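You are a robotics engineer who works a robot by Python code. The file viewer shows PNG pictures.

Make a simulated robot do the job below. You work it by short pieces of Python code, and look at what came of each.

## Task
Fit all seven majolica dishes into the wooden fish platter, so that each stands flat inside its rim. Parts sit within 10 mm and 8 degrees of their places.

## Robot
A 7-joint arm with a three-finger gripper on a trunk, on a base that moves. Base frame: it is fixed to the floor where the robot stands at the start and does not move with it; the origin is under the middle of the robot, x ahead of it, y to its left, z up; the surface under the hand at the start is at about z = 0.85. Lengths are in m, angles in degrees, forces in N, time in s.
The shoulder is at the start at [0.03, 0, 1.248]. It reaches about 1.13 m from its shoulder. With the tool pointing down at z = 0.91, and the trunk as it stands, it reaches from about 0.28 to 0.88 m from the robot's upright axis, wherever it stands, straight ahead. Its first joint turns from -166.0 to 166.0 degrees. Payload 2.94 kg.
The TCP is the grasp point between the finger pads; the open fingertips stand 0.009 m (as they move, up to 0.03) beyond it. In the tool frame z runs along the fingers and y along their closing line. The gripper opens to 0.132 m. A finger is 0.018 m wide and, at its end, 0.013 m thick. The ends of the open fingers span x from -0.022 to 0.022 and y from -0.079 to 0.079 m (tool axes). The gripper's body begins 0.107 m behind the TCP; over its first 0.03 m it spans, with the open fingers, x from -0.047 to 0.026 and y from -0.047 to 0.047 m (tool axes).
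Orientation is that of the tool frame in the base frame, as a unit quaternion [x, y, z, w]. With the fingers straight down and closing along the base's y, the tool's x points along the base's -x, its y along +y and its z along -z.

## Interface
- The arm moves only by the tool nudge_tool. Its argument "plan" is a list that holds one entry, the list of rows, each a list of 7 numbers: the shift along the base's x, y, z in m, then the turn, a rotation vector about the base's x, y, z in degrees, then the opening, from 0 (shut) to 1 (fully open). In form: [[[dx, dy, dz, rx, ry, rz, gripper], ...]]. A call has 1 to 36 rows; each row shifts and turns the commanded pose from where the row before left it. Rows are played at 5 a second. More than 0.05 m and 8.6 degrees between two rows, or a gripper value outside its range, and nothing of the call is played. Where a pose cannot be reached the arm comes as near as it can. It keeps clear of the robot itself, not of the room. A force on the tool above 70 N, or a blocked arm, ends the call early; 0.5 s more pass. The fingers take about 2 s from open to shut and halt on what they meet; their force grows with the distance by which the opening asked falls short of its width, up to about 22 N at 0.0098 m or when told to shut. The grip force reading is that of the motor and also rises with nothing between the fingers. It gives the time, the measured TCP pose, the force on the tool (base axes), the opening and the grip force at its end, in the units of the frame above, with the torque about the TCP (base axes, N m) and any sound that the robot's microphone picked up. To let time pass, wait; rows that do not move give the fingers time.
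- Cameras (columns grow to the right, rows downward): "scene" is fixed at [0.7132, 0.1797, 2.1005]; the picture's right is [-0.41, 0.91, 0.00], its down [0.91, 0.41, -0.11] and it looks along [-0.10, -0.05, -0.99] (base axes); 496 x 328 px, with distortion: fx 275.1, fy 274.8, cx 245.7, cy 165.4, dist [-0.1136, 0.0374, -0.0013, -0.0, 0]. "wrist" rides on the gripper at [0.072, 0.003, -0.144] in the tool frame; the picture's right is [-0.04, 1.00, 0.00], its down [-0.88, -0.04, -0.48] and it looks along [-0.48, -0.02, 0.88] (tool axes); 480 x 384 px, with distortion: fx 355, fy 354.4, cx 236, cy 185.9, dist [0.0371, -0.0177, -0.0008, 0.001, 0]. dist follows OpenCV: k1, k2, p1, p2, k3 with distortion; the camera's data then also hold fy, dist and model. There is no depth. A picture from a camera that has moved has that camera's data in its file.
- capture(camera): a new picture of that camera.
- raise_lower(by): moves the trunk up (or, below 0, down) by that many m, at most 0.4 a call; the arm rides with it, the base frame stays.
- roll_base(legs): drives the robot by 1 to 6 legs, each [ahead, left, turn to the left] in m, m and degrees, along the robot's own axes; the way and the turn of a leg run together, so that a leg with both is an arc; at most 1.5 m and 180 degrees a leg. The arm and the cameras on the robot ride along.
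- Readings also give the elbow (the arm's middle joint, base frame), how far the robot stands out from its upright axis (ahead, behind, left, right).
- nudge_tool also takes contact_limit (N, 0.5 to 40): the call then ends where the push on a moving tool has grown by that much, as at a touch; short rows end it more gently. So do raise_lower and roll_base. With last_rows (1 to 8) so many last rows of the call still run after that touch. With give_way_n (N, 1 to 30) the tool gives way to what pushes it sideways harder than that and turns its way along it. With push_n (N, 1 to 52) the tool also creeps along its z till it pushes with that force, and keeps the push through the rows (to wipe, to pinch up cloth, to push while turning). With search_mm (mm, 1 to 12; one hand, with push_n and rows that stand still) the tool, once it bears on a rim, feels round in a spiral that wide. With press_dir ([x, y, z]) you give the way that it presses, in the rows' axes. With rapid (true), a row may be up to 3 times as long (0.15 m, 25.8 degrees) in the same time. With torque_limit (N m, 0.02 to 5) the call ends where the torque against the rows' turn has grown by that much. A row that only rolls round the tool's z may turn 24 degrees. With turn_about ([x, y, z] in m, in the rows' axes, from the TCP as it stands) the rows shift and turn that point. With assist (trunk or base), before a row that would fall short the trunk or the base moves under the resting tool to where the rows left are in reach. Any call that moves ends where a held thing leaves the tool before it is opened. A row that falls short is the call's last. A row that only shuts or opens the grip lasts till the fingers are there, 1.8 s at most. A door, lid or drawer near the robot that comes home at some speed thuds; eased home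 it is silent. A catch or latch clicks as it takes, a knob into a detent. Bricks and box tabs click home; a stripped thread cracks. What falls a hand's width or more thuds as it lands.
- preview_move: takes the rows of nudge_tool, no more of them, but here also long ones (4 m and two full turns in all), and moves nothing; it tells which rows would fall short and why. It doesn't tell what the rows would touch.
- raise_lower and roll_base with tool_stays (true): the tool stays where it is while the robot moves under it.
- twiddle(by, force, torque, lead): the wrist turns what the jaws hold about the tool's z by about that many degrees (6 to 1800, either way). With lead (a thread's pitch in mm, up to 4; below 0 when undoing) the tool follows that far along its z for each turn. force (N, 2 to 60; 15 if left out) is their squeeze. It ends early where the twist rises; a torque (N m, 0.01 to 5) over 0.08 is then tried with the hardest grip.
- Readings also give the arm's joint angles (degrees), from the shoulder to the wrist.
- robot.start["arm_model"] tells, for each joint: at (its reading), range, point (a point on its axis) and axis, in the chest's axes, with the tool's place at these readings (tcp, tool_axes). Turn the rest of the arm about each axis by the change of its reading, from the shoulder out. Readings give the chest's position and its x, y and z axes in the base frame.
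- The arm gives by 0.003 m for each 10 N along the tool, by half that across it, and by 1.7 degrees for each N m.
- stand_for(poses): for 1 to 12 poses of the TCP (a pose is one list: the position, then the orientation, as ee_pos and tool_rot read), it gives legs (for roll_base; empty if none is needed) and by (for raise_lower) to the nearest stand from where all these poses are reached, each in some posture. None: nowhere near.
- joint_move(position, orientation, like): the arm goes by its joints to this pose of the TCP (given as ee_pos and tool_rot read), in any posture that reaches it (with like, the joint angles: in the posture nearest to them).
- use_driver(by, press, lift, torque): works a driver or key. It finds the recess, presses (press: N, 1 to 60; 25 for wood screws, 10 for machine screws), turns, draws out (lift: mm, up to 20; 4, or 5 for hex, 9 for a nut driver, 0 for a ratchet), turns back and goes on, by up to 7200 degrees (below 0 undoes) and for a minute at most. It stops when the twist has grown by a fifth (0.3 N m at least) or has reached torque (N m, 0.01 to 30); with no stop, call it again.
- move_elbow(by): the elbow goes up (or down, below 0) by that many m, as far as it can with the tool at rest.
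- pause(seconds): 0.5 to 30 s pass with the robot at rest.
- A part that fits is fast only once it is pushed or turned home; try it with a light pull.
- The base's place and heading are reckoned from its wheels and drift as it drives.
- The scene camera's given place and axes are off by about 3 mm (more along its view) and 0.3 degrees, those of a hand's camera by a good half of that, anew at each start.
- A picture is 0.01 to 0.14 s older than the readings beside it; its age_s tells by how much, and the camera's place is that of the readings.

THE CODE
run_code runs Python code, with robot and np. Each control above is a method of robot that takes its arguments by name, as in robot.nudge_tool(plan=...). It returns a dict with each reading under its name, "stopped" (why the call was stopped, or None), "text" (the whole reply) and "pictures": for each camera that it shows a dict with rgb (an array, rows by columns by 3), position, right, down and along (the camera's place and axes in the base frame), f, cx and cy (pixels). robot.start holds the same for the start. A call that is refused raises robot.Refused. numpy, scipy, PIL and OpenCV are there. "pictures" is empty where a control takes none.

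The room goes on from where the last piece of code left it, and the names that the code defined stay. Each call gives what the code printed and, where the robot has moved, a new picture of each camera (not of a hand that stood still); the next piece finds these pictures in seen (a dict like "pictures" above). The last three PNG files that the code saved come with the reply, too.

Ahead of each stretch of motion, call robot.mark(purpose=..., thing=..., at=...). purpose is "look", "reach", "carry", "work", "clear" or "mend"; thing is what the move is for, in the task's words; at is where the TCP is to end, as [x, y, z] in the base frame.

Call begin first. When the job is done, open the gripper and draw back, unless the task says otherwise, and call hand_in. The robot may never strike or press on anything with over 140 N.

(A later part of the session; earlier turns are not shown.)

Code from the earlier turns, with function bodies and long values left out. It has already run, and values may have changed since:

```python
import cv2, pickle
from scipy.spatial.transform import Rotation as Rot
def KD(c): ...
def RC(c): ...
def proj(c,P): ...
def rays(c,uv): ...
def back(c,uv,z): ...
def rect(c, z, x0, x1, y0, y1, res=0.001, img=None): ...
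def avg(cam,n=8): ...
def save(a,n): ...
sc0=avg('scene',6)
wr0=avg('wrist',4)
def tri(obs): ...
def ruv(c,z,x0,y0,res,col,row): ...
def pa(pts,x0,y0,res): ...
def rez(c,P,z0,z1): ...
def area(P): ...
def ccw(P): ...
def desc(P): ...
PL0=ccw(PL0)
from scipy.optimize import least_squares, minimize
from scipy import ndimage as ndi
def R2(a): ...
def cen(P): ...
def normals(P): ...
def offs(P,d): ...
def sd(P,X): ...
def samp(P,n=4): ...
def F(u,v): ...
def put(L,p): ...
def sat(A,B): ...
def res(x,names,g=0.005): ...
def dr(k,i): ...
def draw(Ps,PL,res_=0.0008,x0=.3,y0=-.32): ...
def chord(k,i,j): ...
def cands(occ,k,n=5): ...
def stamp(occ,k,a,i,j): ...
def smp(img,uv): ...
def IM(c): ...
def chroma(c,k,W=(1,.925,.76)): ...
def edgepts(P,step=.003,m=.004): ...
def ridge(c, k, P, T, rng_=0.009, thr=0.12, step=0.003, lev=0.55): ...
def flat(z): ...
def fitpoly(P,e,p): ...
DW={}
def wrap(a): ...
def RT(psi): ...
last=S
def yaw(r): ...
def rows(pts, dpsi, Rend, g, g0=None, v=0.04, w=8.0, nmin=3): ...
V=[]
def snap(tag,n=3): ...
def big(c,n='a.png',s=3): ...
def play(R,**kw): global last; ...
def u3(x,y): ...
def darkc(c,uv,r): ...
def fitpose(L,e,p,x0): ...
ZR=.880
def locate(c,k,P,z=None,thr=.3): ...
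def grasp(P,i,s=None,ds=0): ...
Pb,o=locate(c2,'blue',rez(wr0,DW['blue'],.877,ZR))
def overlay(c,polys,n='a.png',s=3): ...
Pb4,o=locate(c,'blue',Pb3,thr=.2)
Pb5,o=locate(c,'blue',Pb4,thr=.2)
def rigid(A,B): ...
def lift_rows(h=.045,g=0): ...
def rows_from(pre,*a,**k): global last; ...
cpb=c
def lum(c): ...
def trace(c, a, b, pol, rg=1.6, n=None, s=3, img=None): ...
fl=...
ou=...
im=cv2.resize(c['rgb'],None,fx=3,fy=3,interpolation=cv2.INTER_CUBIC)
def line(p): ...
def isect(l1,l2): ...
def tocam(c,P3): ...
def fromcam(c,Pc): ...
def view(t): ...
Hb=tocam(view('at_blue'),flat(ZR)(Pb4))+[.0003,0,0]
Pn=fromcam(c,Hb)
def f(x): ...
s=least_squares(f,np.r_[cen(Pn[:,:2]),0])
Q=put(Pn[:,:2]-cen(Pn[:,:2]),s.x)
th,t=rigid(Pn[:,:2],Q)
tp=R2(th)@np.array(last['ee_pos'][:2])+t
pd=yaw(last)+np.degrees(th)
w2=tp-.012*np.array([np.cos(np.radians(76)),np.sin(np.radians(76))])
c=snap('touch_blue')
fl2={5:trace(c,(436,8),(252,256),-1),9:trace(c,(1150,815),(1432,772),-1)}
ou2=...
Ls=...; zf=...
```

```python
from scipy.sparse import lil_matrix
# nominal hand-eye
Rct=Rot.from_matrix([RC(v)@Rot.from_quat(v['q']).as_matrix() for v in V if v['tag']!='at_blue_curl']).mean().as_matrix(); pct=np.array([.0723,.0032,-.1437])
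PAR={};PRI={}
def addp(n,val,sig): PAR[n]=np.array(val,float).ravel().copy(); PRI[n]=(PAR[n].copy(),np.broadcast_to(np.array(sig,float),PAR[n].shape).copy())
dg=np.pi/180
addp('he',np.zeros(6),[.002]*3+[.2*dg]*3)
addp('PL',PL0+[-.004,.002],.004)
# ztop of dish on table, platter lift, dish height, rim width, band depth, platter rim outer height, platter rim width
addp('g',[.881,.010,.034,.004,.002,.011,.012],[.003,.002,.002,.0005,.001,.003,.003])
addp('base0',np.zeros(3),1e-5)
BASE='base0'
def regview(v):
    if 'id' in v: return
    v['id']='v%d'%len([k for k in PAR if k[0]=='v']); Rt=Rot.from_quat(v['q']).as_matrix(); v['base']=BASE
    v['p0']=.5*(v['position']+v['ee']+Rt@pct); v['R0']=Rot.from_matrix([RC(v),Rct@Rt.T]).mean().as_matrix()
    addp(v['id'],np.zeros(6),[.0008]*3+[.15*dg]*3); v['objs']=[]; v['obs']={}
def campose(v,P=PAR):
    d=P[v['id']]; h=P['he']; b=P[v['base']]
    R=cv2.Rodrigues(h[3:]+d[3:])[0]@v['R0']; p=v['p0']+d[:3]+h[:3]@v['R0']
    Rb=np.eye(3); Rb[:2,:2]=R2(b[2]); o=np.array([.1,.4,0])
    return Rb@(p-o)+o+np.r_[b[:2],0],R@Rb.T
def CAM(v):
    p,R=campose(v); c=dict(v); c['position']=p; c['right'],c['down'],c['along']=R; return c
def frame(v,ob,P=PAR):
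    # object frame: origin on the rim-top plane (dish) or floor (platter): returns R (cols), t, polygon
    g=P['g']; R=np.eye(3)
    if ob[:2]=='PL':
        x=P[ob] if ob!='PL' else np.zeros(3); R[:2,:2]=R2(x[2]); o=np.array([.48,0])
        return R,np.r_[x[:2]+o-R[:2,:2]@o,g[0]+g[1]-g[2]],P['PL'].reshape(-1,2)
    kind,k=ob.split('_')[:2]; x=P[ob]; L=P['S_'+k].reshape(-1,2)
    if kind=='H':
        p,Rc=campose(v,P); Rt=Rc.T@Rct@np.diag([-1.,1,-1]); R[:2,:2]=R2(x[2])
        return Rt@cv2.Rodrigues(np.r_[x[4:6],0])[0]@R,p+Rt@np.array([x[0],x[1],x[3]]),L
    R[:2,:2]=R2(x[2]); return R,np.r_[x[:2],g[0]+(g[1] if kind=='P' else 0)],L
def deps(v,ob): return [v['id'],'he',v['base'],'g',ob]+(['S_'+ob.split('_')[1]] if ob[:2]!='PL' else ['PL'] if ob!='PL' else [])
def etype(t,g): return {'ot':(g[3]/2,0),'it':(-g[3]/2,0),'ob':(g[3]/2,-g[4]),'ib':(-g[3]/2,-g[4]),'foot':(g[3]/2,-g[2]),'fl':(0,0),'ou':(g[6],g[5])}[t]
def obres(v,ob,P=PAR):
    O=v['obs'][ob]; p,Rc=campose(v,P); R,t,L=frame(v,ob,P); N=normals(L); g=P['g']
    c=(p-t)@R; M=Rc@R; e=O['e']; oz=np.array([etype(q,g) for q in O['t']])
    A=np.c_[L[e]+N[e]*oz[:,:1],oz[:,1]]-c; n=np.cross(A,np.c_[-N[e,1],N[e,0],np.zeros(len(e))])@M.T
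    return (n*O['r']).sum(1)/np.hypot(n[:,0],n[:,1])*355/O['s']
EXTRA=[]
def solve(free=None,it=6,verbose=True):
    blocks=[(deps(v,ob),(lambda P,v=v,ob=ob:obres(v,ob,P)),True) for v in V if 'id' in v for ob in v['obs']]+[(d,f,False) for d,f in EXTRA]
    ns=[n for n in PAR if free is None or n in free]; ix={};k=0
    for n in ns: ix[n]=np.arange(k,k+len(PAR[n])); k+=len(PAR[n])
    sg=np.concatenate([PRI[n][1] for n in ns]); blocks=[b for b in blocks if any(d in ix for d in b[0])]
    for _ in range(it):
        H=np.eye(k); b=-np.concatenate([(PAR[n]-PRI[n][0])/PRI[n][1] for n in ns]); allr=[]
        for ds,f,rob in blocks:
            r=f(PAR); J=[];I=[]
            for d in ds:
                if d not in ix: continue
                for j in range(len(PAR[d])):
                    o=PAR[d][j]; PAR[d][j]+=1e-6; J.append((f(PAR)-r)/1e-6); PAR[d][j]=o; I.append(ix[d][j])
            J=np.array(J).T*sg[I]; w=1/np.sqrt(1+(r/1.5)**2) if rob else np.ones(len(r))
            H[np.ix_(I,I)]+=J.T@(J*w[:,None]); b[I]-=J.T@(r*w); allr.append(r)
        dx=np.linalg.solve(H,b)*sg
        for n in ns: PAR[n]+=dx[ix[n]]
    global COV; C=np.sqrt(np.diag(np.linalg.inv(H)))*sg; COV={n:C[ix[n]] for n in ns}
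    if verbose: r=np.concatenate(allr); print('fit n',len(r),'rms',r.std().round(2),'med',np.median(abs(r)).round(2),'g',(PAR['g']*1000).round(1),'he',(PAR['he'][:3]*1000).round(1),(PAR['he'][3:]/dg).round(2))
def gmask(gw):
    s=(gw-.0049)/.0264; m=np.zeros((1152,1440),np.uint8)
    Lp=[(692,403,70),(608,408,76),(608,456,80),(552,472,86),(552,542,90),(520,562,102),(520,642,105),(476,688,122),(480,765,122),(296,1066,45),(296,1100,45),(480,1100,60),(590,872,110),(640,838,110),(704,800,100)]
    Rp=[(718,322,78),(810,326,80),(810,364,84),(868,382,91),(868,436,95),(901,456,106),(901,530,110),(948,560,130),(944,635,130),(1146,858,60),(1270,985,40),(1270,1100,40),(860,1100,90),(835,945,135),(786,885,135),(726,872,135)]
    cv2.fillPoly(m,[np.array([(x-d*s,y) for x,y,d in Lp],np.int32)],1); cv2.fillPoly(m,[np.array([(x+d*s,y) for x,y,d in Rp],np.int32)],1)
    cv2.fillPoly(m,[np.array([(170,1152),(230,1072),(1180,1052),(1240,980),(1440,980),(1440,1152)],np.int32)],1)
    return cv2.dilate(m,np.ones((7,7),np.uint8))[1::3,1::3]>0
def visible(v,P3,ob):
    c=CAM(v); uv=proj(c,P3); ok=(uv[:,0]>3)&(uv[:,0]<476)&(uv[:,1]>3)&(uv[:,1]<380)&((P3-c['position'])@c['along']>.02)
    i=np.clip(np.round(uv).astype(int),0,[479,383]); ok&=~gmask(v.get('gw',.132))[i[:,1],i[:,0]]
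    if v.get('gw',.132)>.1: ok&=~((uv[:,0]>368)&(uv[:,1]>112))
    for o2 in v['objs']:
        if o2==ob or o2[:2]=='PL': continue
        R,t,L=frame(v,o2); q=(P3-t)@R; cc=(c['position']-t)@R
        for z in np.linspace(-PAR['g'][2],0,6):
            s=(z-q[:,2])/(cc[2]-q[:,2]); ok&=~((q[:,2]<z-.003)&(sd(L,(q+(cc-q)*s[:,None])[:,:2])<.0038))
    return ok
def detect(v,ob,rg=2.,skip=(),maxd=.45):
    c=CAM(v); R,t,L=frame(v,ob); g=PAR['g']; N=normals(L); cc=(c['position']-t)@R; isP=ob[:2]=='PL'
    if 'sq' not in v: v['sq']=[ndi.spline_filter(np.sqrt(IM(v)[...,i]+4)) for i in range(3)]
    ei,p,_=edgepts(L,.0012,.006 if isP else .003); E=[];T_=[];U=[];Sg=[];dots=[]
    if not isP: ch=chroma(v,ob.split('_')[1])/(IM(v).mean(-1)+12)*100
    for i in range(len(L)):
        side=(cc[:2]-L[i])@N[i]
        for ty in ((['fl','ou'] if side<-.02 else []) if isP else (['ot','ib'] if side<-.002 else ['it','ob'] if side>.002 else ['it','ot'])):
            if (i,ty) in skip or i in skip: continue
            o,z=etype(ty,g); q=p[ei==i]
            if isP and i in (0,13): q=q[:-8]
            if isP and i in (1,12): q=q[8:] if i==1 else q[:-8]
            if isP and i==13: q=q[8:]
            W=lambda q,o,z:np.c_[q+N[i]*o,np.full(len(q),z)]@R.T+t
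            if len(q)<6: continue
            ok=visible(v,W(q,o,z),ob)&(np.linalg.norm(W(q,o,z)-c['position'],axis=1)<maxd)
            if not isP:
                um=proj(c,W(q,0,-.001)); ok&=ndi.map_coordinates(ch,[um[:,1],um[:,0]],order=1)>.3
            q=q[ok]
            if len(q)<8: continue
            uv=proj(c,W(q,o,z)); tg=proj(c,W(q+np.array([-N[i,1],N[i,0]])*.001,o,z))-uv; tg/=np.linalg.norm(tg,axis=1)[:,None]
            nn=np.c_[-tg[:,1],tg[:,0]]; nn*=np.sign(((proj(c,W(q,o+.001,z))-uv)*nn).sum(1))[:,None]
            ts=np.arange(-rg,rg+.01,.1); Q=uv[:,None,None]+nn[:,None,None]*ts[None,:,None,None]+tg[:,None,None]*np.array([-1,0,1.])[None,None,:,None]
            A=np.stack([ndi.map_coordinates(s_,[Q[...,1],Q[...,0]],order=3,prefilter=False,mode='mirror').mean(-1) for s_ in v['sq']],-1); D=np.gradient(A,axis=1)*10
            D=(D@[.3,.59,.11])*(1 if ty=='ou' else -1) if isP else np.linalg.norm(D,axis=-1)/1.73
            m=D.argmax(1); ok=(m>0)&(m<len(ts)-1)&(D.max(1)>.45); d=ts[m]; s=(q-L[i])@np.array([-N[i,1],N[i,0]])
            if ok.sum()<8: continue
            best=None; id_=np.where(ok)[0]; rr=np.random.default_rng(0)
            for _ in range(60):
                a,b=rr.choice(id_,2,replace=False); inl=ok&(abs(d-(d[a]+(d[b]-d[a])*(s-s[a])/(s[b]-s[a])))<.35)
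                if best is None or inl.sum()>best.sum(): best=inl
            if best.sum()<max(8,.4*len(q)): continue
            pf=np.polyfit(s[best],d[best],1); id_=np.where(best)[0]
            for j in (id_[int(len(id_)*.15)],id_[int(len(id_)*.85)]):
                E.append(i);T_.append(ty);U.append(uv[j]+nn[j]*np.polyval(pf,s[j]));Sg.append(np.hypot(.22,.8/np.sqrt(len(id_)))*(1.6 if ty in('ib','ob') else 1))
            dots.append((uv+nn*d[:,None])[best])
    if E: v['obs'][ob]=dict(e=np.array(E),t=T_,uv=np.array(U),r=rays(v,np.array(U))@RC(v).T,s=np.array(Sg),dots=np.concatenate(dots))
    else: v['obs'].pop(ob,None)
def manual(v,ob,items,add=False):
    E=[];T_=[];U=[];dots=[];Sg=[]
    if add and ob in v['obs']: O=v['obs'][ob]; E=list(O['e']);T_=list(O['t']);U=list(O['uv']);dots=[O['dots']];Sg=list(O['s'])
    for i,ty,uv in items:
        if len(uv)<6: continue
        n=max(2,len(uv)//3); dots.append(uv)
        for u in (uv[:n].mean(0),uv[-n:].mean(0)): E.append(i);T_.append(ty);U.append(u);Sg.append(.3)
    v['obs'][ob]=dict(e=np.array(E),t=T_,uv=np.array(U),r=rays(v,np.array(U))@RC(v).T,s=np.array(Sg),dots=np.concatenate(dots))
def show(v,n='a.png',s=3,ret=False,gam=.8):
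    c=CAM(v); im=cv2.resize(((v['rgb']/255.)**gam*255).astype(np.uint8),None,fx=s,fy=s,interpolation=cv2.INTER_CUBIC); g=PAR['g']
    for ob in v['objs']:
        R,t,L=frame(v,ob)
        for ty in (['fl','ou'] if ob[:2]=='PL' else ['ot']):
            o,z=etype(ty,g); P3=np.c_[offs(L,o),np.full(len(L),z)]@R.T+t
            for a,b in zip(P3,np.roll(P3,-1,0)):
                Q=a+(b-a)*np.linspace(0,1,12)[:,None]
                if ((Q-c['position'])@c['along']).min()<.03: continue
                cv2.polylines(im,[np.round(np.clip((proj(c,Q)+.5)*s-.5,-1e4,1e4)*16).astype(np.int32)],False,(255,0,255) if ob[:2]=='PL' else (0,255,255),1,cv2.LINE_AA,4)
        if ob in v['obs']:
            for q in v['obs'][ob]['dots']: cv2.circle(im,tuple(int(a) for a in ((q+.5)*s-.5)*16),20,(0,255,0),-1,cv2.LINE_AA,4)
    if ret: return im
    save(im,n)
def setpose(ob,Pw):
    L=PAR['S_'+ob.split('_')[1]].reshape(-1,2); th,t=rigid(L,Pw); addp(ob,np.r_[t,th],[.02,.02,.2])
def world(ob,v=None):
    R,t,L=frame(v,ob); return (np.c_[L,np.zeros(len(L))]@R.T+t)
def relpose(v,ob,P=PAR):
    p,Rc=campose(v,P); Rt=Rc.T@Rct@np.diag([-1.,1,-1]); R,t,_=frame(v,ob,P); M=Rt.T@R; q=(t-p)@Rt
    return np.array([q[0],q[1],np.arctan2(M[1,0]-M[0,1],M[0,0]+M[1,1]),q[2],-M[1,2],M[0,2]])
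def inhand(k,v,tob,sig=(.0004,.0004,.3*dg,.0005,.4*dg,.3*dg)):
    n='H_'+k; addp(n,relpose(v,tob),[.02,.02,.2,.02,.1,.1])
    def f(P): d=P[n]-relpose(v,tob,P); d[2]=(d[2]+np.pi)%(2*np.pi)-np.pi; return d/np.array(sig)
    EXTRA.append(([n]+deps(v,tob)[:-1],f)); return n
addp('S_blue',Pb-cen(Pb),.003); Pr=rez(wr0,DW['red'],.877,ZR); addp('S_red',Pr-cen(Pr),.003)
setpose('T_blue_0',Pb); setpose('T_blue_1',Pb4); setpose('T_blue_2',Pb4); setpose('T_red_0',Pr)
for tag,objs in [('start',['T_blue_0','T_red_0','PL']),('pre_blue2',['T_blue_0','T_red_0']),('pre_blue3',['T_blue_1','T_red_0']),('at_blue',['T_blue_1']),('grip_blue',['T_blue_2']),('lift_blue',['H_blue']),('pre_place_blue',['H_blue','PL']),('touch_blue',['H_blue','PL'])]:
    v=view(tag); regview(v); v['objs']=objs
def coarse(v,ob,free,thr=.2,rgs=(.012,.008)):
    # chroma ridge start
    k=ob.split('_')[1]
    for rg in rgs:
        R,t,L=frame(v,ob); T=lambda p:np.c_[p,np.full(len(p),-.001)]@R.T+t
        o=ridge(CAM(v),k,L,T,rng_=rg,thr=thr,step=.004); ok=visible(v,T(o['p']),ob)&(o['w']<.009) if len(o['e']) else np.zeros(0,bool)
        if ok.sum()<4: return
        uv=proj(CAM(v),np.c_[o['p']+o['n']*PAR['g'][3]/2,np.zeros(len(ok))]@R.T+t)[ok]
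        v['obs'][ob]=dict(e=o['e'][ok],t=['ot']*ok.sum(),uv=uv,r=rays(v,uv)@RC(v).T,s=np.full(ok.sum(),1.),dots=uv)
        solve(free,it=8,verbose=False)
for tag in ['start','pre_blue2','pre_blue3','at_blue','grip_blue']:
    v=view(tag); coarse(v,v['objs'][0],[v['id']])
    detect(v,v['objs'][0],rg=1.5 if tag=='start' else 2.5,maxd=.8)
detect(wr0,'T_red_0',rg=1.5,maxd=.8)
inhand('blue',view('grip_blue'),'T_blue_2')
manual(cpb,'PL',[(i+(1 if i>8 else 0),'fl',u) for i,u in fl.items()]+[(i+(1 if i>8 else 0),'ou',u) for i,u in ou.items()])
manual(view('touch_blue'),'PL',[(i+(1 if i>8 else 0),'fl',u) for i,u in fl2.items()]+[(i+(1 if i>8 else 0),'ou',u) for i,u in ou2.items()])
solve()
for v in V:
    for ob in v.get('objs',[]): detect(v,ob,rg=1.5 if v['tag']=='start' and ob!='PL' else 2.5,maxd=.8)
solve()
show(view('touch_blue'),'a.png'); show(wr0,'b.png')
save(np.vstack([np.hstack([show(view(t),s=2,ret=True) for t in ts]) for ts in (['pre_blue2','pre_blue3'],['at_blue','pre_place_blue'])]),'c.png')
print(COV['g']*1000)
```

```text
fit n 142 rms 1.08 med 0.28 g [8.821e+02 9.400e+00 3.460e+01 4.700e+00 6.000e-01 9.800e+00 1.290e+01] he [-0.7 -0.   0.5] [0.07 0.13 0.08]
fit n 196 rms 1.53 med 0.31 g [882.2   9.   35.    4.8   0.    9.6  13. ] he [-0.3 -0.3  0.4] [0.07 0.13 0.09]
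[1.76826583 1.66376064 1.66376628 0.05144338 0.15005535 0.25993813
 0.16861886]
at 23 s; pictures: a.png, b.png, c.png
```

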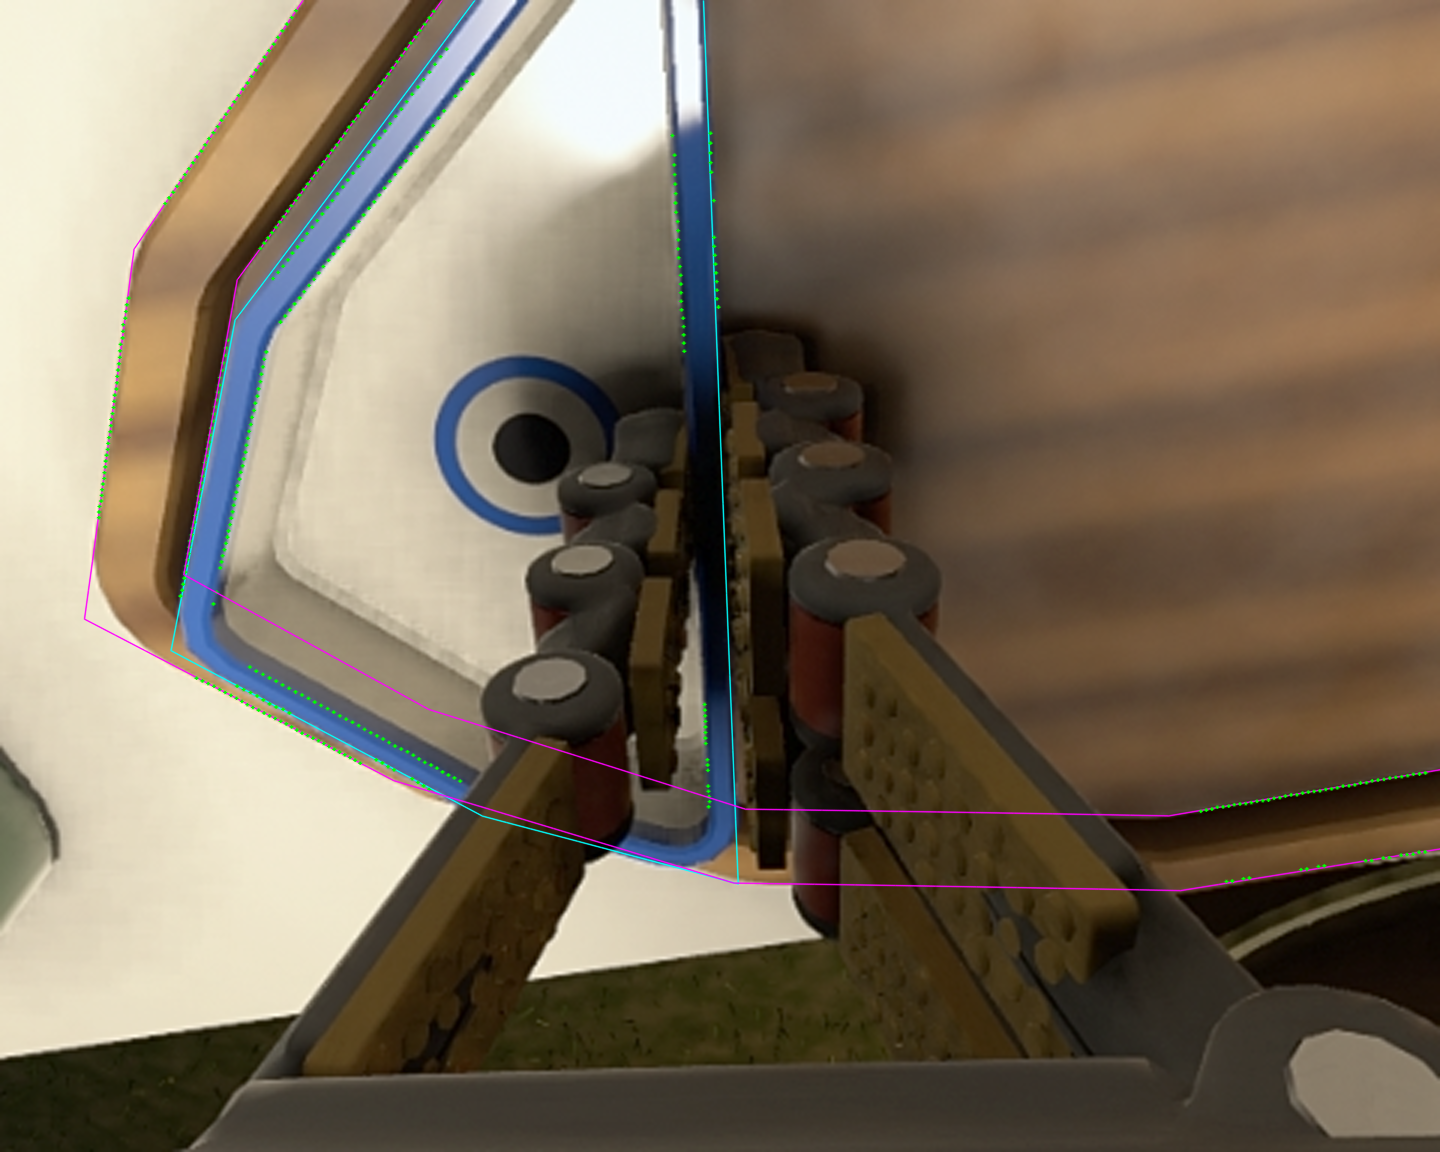

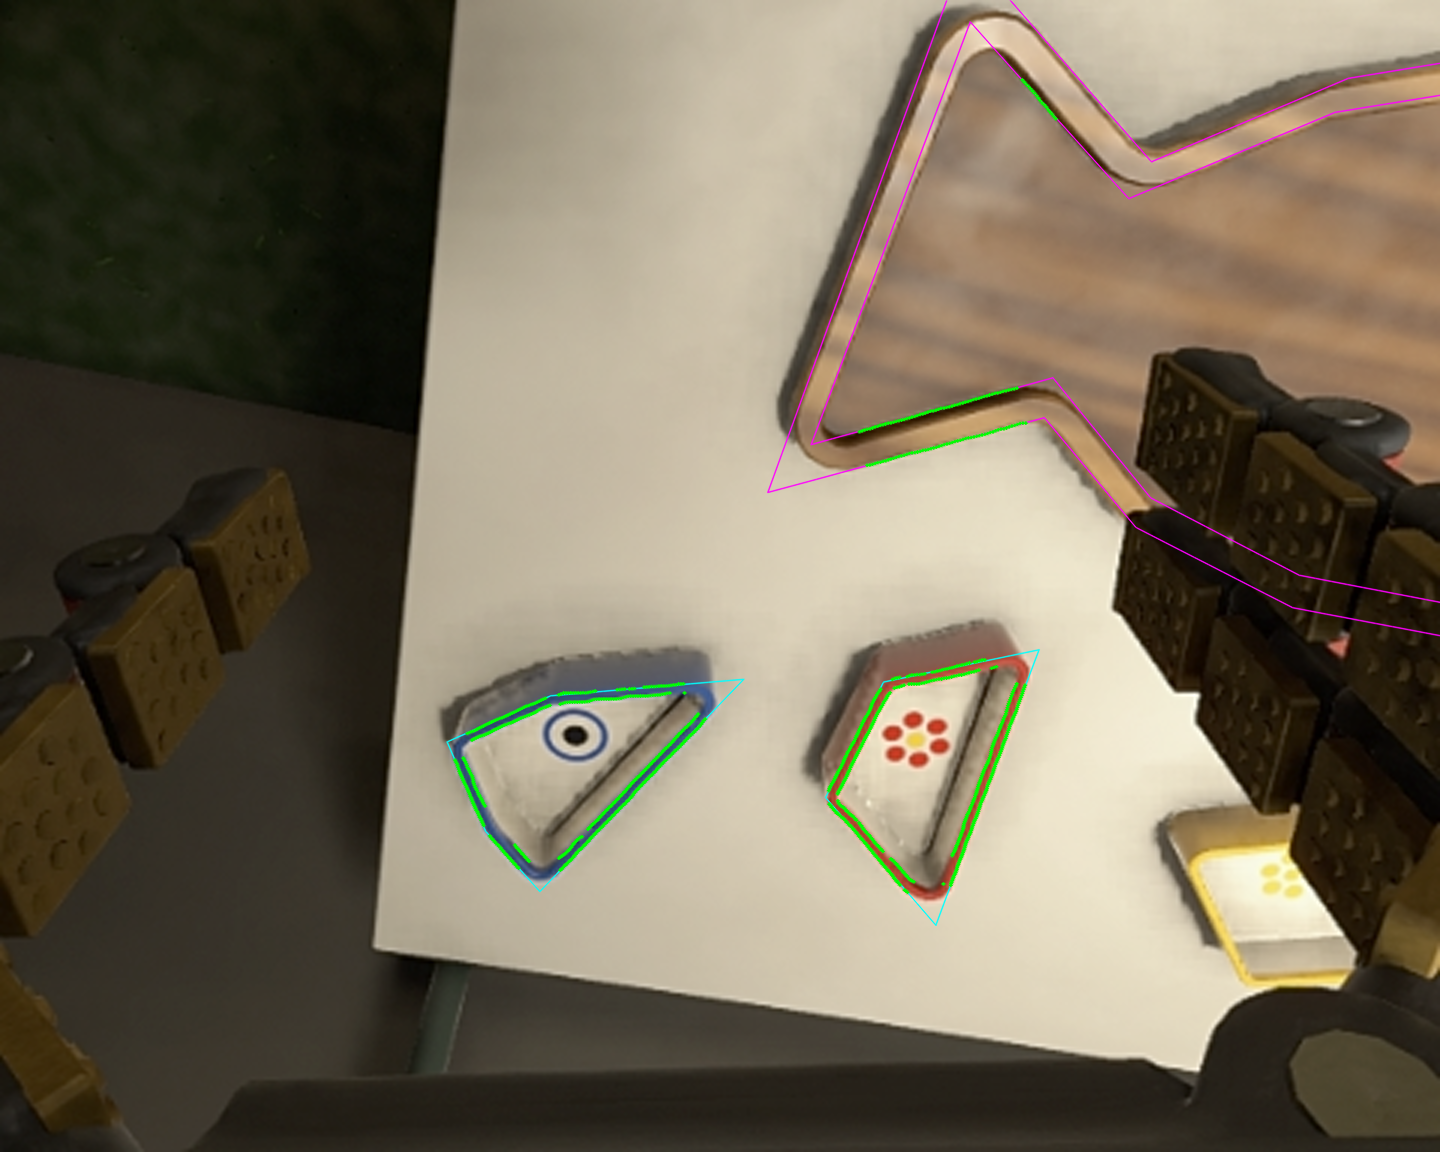

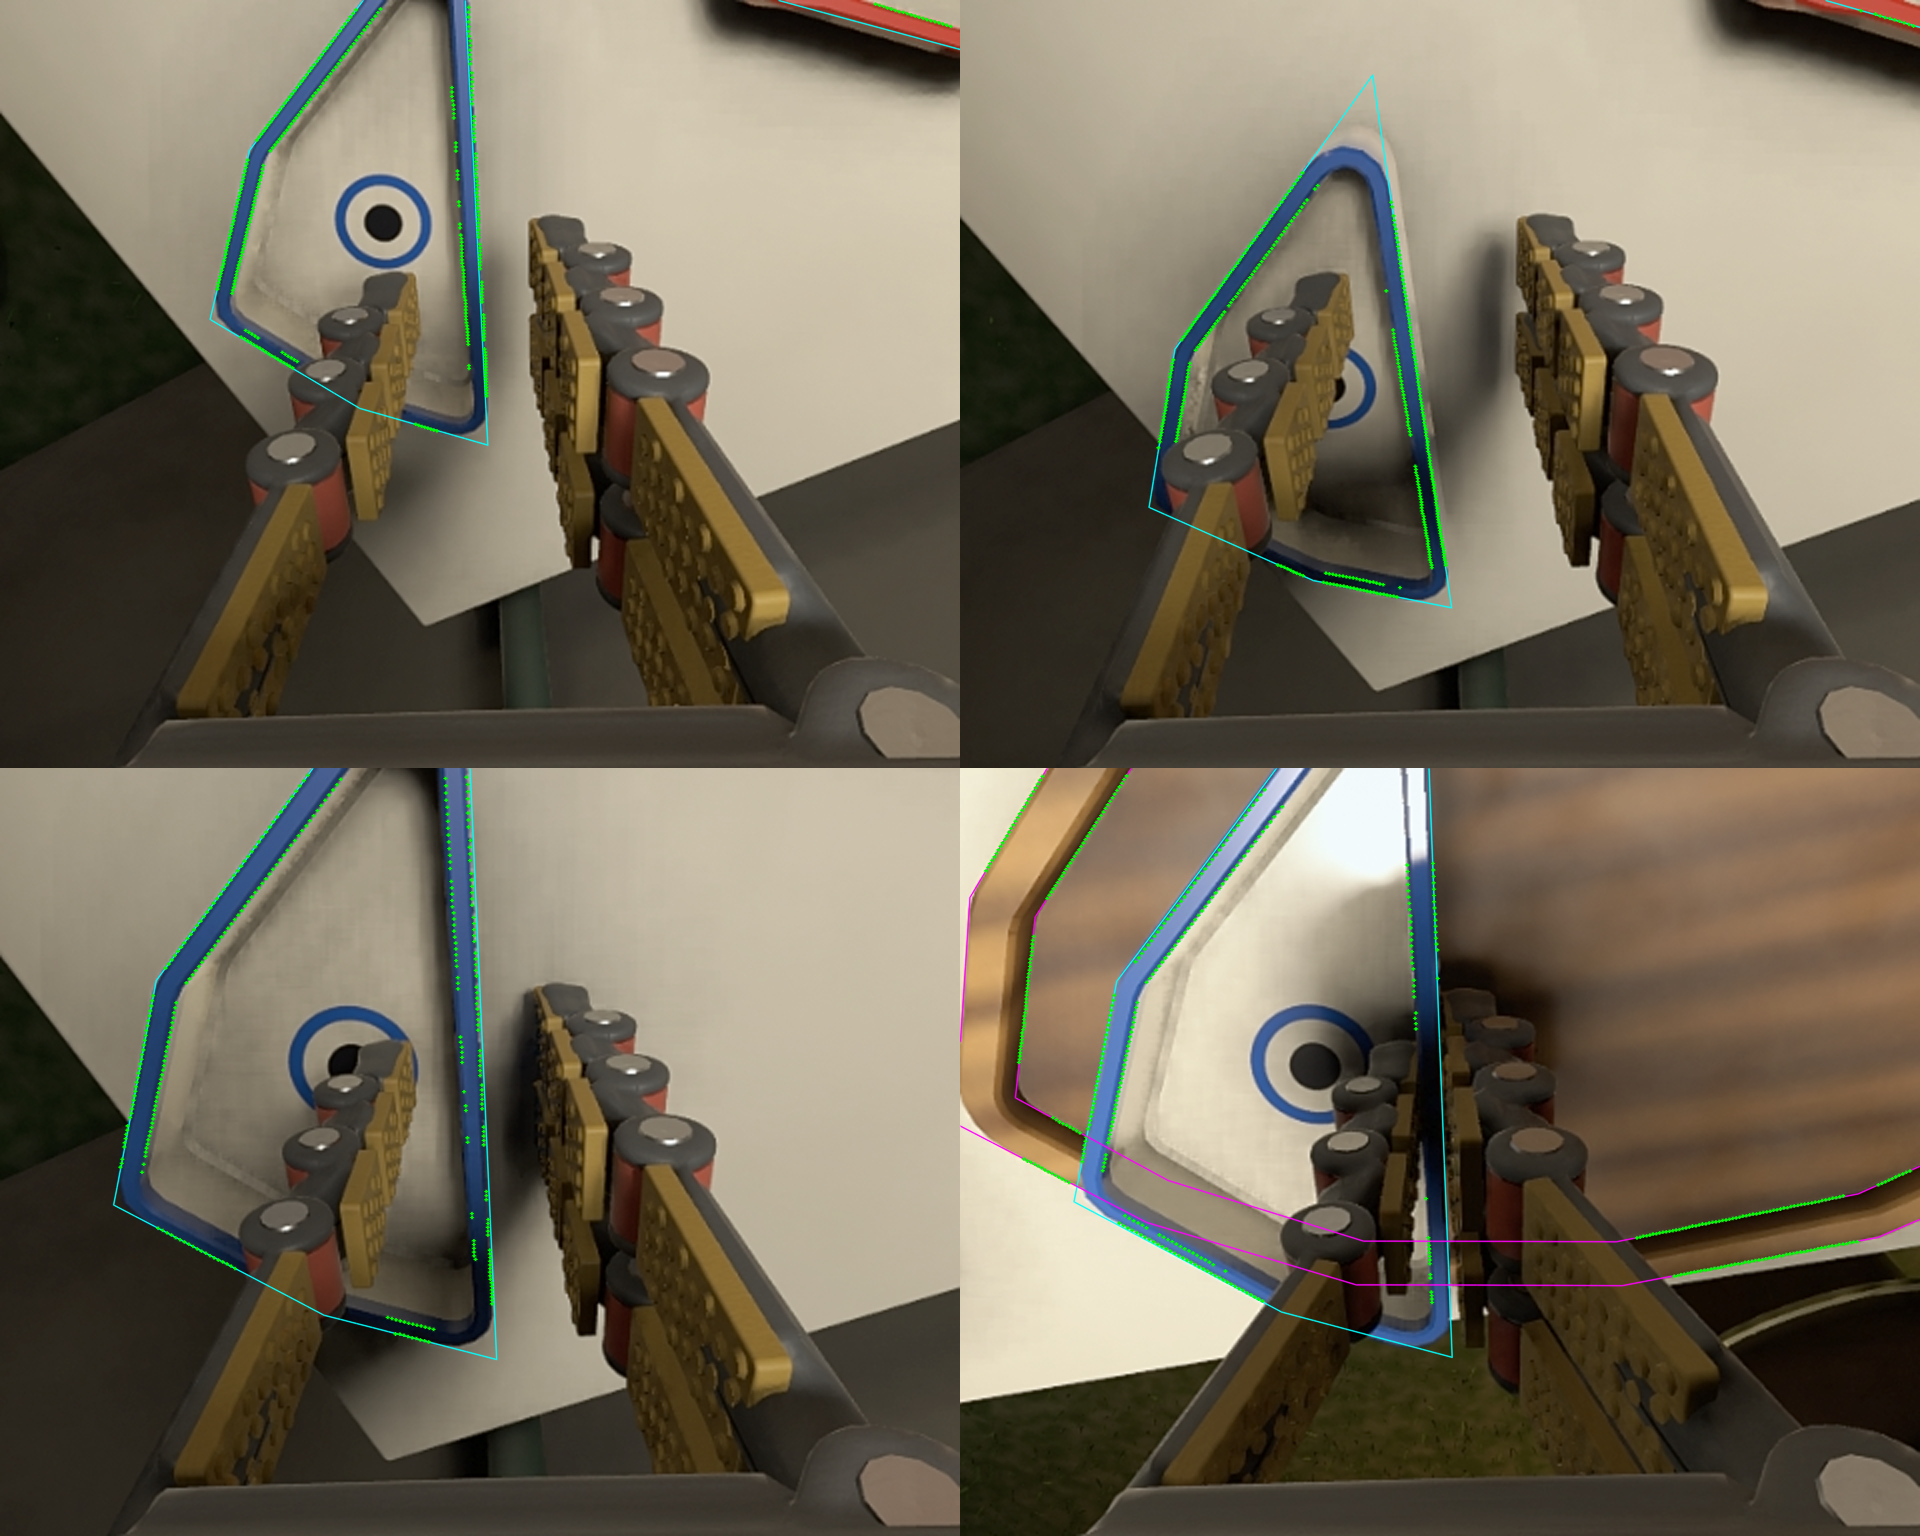

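```python
def detect(v,ob,rg=2.,skip=(),maxd=.45):
    c=CAM(v); R,t,L=frame(v,ob); g=PAR['g']; N=normals(L); cc=(c['position']-t)@R; isP=ob[:2]=='PL'
    if 'sq' not in v: v['sq']=[ndi.spline_filter(np.sqrt(IM(v)[...,i]+4)) for i in range(3)]
    ei,p,_=edgepts(L,.0012,.006 if isP else .003); E=[];T_=[];U=[];Sg=[];dots=[]
    skip=tuple(skip)+tuple(v.get('skip',{}).get(ob,()))
    if not isP: ch=chroma(v,ob.split('_')[1])/(IM(v).mean(-1)+12)*100
    for i in range(len(L)):
        side=(cc[:2]-L[i])@N[i]
        for ty in ((['fl','ou'] if side<-.015 else []) if isP else (['ot','ib'] if side<-.002 else ['it','ob'] if side>.002 else ['it','ot'])):
            if (i,ty) in skip or i in skip: continue
            o,z=etype(ty,g); q=p[ei==i]
            if isP and i in (0,12): q=q[:-7]
            if isP and i in (1,13): q=q[7:]
            W=lambda q,o,z:np.c_[q+N[i]*o,np.full(len(q),z)]@R.T+t
            if len(q)<6: continue
            ok=visible(v,W(q,o,z),ob)&(np.linalg.norm(W(q,o,z)-c['position'],axis=1)<maxd)
            if not isP:
                um=proj(c,W(q,o*.5,0)); ok&=ndi.map_coordinates(ch,[um[:,1],um[:,0]],order=1)>.25
            q=q[ok]
            if len(q)<8: continue
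            uv=proj(c,W(q,o,z)); tg=proj(c,W(q+np.array([-N[i,1],N[i,0]])*.001,o,z))-uv; tg/=np.linalg.norm(tg,axis=1)[:,None]
            nn=np.c_[-tg[:,1],tg[:,0]]; nn*=np.sign(((proj(c,W(q,o+.001,z))-uv)*nn).sum(1))[:,None]
            ts=np.arange(-rg,rg+.01,.1); Q=uv[:,None,None]+nn[:,None,None]*ts[None,:,None,None]+tg[:,None,None]*np.array([-1,0,1.])[None,None,:,None]
            A=np.stack([ndi.map_coordinates(s_,[Q[...,1],Q[...,0]],order=3,prefilter=False,mode='mirror').mean(-1) for s_ in v['sq']],-1); D=np.gradient(A,axis=1)*10
            if isP: D=(D@[.3,.59,.11])*(1 if ty=='ou' else -1)
            else:
                D=np.linalg.norm(D,axis=-1)/1.73; Q1=Q[:,:,1]; dn=nn[:,None]*np.sign(o)*1.5
                cs=lambda Q:ndi.map_coordinates(ch,[Q[...,1],Q[...,0]],order=1,mode='nearest')
                D=D*(cs(Q1-dn)-cs(Q1+dn)>.08)
            m=D.argmax(1); ar=np.arange(len(m)); ok=(m>0)&(m<len(ts)-1)&(D.max(1)>.35)&(D[ar,m-1]>0)&(D[ar,(m+1)%len(ts)]>0); d=ts[m]; s=(q-L[i])@np.array([-N[i,1],N[i,0]])
            if ok.sum()<8: continue
            best=None; id_=np.where(ok)[0]; rr=np.random.default_rng(0)
            for _ in range(60):
                a,b=rr.choice(id_,2,replace=False); inl=ok&(abs(d-(d[a]+(d[b]-d[a])*(s-s[a])/(s[b]-s[a])))<.35)
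                if best is None or inl.sum()>best.sum(): best=inl
            if best.sum()<max(8,.35*len(q)): continue
            pf=np.polyfit(s[best],d[best],1); id_=np.where(best)[0]
            for j in (id_[int(len(id_)*.15)],id_[int(len(id_)*.85)]):
                E.append(i);T_.append(ty);U.append(uv[j]+nn[j]*np.polyval(pf,s[j]));Sg.append(np.hypot(.28,.8/np.sqrt(len(id_)))*(1.4 if ty in('ib','ob') else 1))
            dots.append((uv+nn*d[:,None])[best])
    if E: v['obs'][ob]=dict(e=np.array(E),t=T_,uv=np.array(U),r=rays(v,np.array(U))@RC(v).T,s=np.array(Sg),dots=np.concatenate(dots))
    else: v['obs'].pop(ob,None)
def touch(v,k,sig=.0007):
    ob='H_'+k; EXTRA.append((deps(v,ob)[:-1],lambda P:np.array([(frame(v,ob,P)[1][2]-P['g'][0]-P['g'][1]-.0003)/sig])))
touch(view('touch_blue'),'blue')
for t in ('pre_blue2','pre_blue3'): view(t)['objs'].remove('T_red_0'); view(t)['obs'].pop('T_red_0',None)
for _ in range(2):
    for v in V:
        for ob in v.get('objs',[]): detect(v,ob,rg=1.5 if v['tag']=='start' and ob!='PL' else 2.2,maxd=.8)
    solve()
v=view('touch_blue'); B=world('H_blue',v); PLw=world('PL')[:,:2]
print(B.round(4),*desc(B[:,:2])); print(PLw[5:12].round(4),*desc(PLw))
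def gaps(Q,pairs,PLw):
    N=normals(PLw); return np.concatenate([-(Q[[de,(de+1)%len(Q)]]-PLw[pe])@N[pe]-.0024 for pe,de in pairs])*1000
pr=((5,2),(6,3),(7,4)); print('gaps now',gaps(B[:,:2],pr,PLw).round(1))
Bc=B[:,:2]-cen(B[:,:2])
s=least_squares(lambda x:gaps(put(Bc,x),pr,PLw)-1.3,np.r_[cen(B[:,:2]),0]); print((s.fun+1.3).round(2),(s.x[:2]-cen(B[:,:2]))*1000,np.degrees(s.x[2]))
```

```text
fit n 193 rms 0.72 med 0.26 g [ 8.813e+02  9.900e+00  3.480e+01  5.000e+00 -1.000e-01  9.600e+00
  1.300e+01] he [-0.2 -0.2  0. ] [0.05 0.12 0.04]
fit n 195 rms 0.7 med 0.26 g [ 8.812e+02  9.900e+00  3.470e+01  5.000e+00 -1.000e-01  9.600e+00
  1.300e+01] he [-0.2 -0.2  0. ] [0.05 0.12 0.04]
[[0.478  0.1954 0.8913]
 [0.4449 0.1632 0.8914]
 [0.5996 0.0948 0.8919]
 [0.5695 0.1779 0.8916]
 [0.5304 0.2217 0.8914]] len [ 46.3 169.1  88.3  58.8  58.6] dir [-135.7  -23.8  109.9  131.7 -153.3] ang at vertex [162.4  68.1  46.2 158.2 105. ] area 8824
[[ 0.6     0.1252]
 [ 0.5749  0.1935]
 [ 0.5327  0.24  ]
 [ 0.4834  0.2148]
 [ 0.4284  0.1659]
 [ 0.3855  0.0811]
 [ 0.3672 -0.0031]] len [108.8  79.1  88.3  89.3  78.   72.8  62.8  55.3  73.6  95.   86.2  68.8
  79.6  95.3 177.8] dir [ 104.2   40.4   59.9   75.7   92.5  110.1  132.2 -152.9 -138.4 -116.8
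 -102.3  -84.   -68.9 -134.8  -19.4] ang at vertex [ 56.4 243.8 160.5 164.3 163.1 162.4 157.9 105.1 165.5 158.5 165.4 161.7
 164.9 245.9  64.6] area 79156
gaps now [ 8.4  8.1 12.1 11.6 12.8 12.4]
[1.21 1.49 1.33 1.17 1.35 1.29] [ 2.01955023 13.66865897] 0.3626505180213083
at 23 s; pictures: none, as the robot has not moved
```

```python
np.set_printoptions(suppress=True,linewidth=200)
def step(d,dyaw=0,fr=(.2,.35,.3,.15),g=0): return [[d[0]*f,d[1]*f,d[2]*f,0,0,dyaw*f,g] for f in fr]
play(step([.0021,.0134,.0005],.35),contact_limit=3)
v=snap('slide_blue'); regview(v); v['objs']=['H_blue','PL']
def refit(v,rgs=(5,2.5,2),**k):
    for rg in rgs:
        for ob in v['objs']: detect(v,ob,rg=rg if ob[0]!='H' else min(rg,2.5),**k)
        solve([v['id']]+[o for o in v['objs'] if o!='PL'],it=8,verbose=False)
    solve(it=4)
    print(v['tag'],'corr',(PAR[v['id']][:3]*1000).round(1),(PAR[v['id']][3:]/dg).round(2),{ob:(len(v['obs'][ob]['e']),float(np.abs(obres(v,ob)).max().round(1))) for ob in v['obs']})
refit(v); show(v)
B=world('H_blue',v); print(B[:,2].round(4),gaps(B[:,:2],pr,world('PL')[:,:2]).round(1))
```

```text
4 rows; None {'time': 24.5, 'ee_pos': [0.5166, 0.1457, 0.8987], 'tool_rot': [0.979, -0.206, 0.0, 0.001], 'ft_force': [-0.3, 1.9, -1.5], 'wrist_torque': [-0.06, 0.04, 0.0], 'grip_width': 0.0049, 'grasp_force': 20.5, 'joint angles': [-16.6, 23.9, 33.9, 99.3, 0.0, 22.4, -139.6]} yaw 156.23
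["joints allow a turn about the tool's z of: [310.0, -30.0]"]
fit n 221 rms 0.86 med 0.27 g [881.1  10.   35.1   5.   -0.1   9.5  13.1] he [ 0.4 -0.4 -0.1] [0.06 0.11 0.06]
slide_blue corr [-0.3 -0.5 -0.1] [ 0.02 -0.07  0.02] {'H_blue': (16, 5.4), 'PL': (10, 1.9)}
[0.8918 0.8921 0.8923 0.8917 0.8915] [2.7 2.5 2.5 2.1 1.9 1.6]
at 24 s; pictures: scene, wrist, a.png
```

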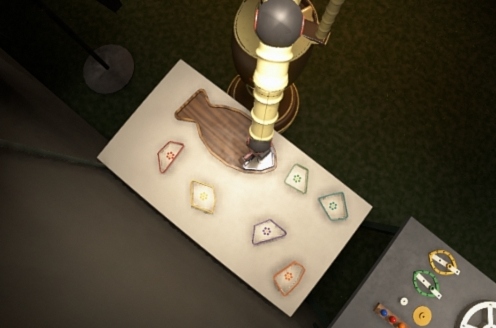

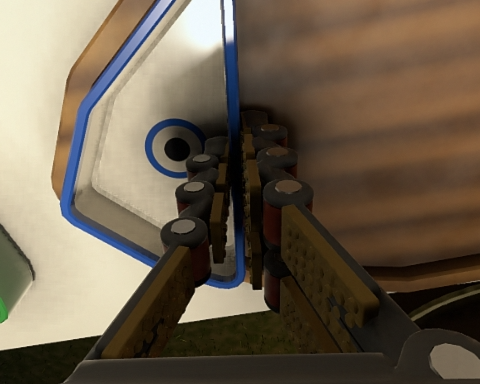

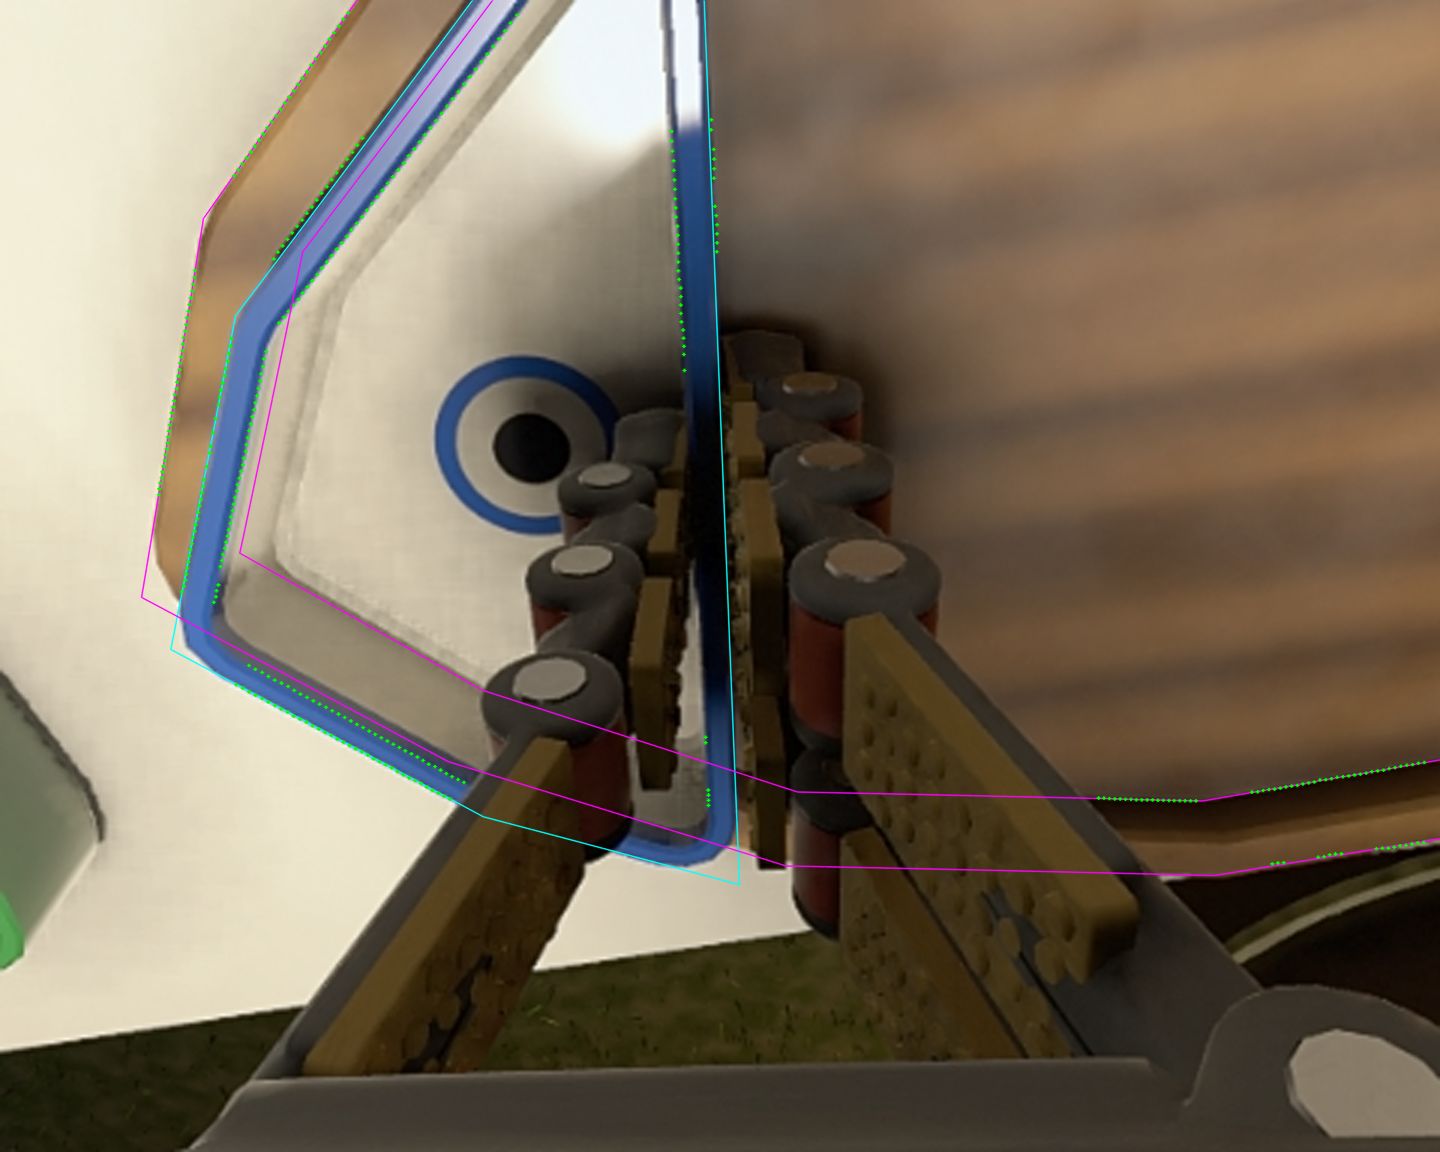

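```python
play(step([.0009,.0020,-.001],0,fr=(.5,.5)),contact_limit=3)
v=snap('set_blue'); regview(v); v['objs']=['H_blue','PL']; v['skip']={'H_blue':[(2,'ot')]}; refit(v)
B=world('H_blue',v); print(B[:,2].round(4),gaps(B[:,:2],pr,world('PL')[:,:2]).round(1))
p=last['ee_pos']; robot.mark(purpose='clear',thing='blue majolica dish (head)',at=[p[0],p[1],.95])
play([[0,0,0,0,0,0,.24]])
setpose('P_blue_0',B[:,:2]); v=snap('rel_blue'); regview(v); v['objs']=['P_blue_0','PL']; refit(v); show(v)
print(gaps(world('P_blue_0')[:,:2],pr,world('PL')[:,:2]).round(1))
```

```text
2 rows; stopped in row 2: the force on the tool changed by as much as was asked; the commanded pose now lies on the row's line, as far along as the tool got {'time': 25.7, 'ee_pos': [0.5167, 0.1449, 0.8978], 'tool_rot': [0.979, -0.205, 0.002, 0.0], 'ft_force': [0.6, -1.0, -1.3], 'wrist_torque': [-0.08, -0.07, 0.03], 'grip_width': 0.0049, 'grasp_force': 20.4, 'joint angles': [-16.7, 24.1, 34.0, 99.2, 0.0, 22.3, -139.5]} yaw 156.35
["joints allow a turn about the tool's z of: [310.0, -30.0]", "stopped in row 2: the force on the tool changed by as much as was asked; the commanded pose now lies on the row's line, as far along as the tool got"]
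fit n 245 rms 0.85 med 0.28 g [881.1   9.9  35.2   5.   -0.2   9.4  13.1] he [ 0.2 -0.4 -0.1] [0.06 0.1  0.05]
set_blue corr [-0.   0.3  0.6] [ 0.08  0.01 -0.04] {'H_blue': (14, 1.6), 'PL': (10, 0.8)}
[0.8912 0.8913 0.8919 0.8914 0.8912] [1.2 0.9 0.8 0.4 1.4 1. ]
1 rows; None {'time': 26.6, 'ee_pos': [0.5166, 0.1452, 0.8982], 'tool_rot': [0.979, -0.205, 0.001, 0.001], 'ft_force': [0.0, 0.2, -0.6], 'wrist_torque': [0.02, -0.03, 0.03], 'grip_width': 0.032, 'grasp_force': 0.1, 'joint angles': [-16.7, 24.1, 33.9, 99.1, -0.1, 22.5, -139.5]} yaw 156.35
['mean force: [0.04, -0.05, -0.49]', "joints allow a turn about the tool's z of: [310.0, -30.0]"]
fit n 275 rms 0.81 med 0.27 g [881.1  10.1  35.5   5.   -0.1   9.4  13.1] he [ 0.1 -0.4 -0.1] [0.07 0.1  0.03]
rel_blue corr [-0.   0.3  0.4] [ 0.06  0.01 -0.02] {'P_blue_0': (20, 0.5), 'PL': (10, 1.1)}
[1.6 1.4 1.3 0.9 1.4 1.1]
at 27 s; pictures: scene, wrist, a.png
```

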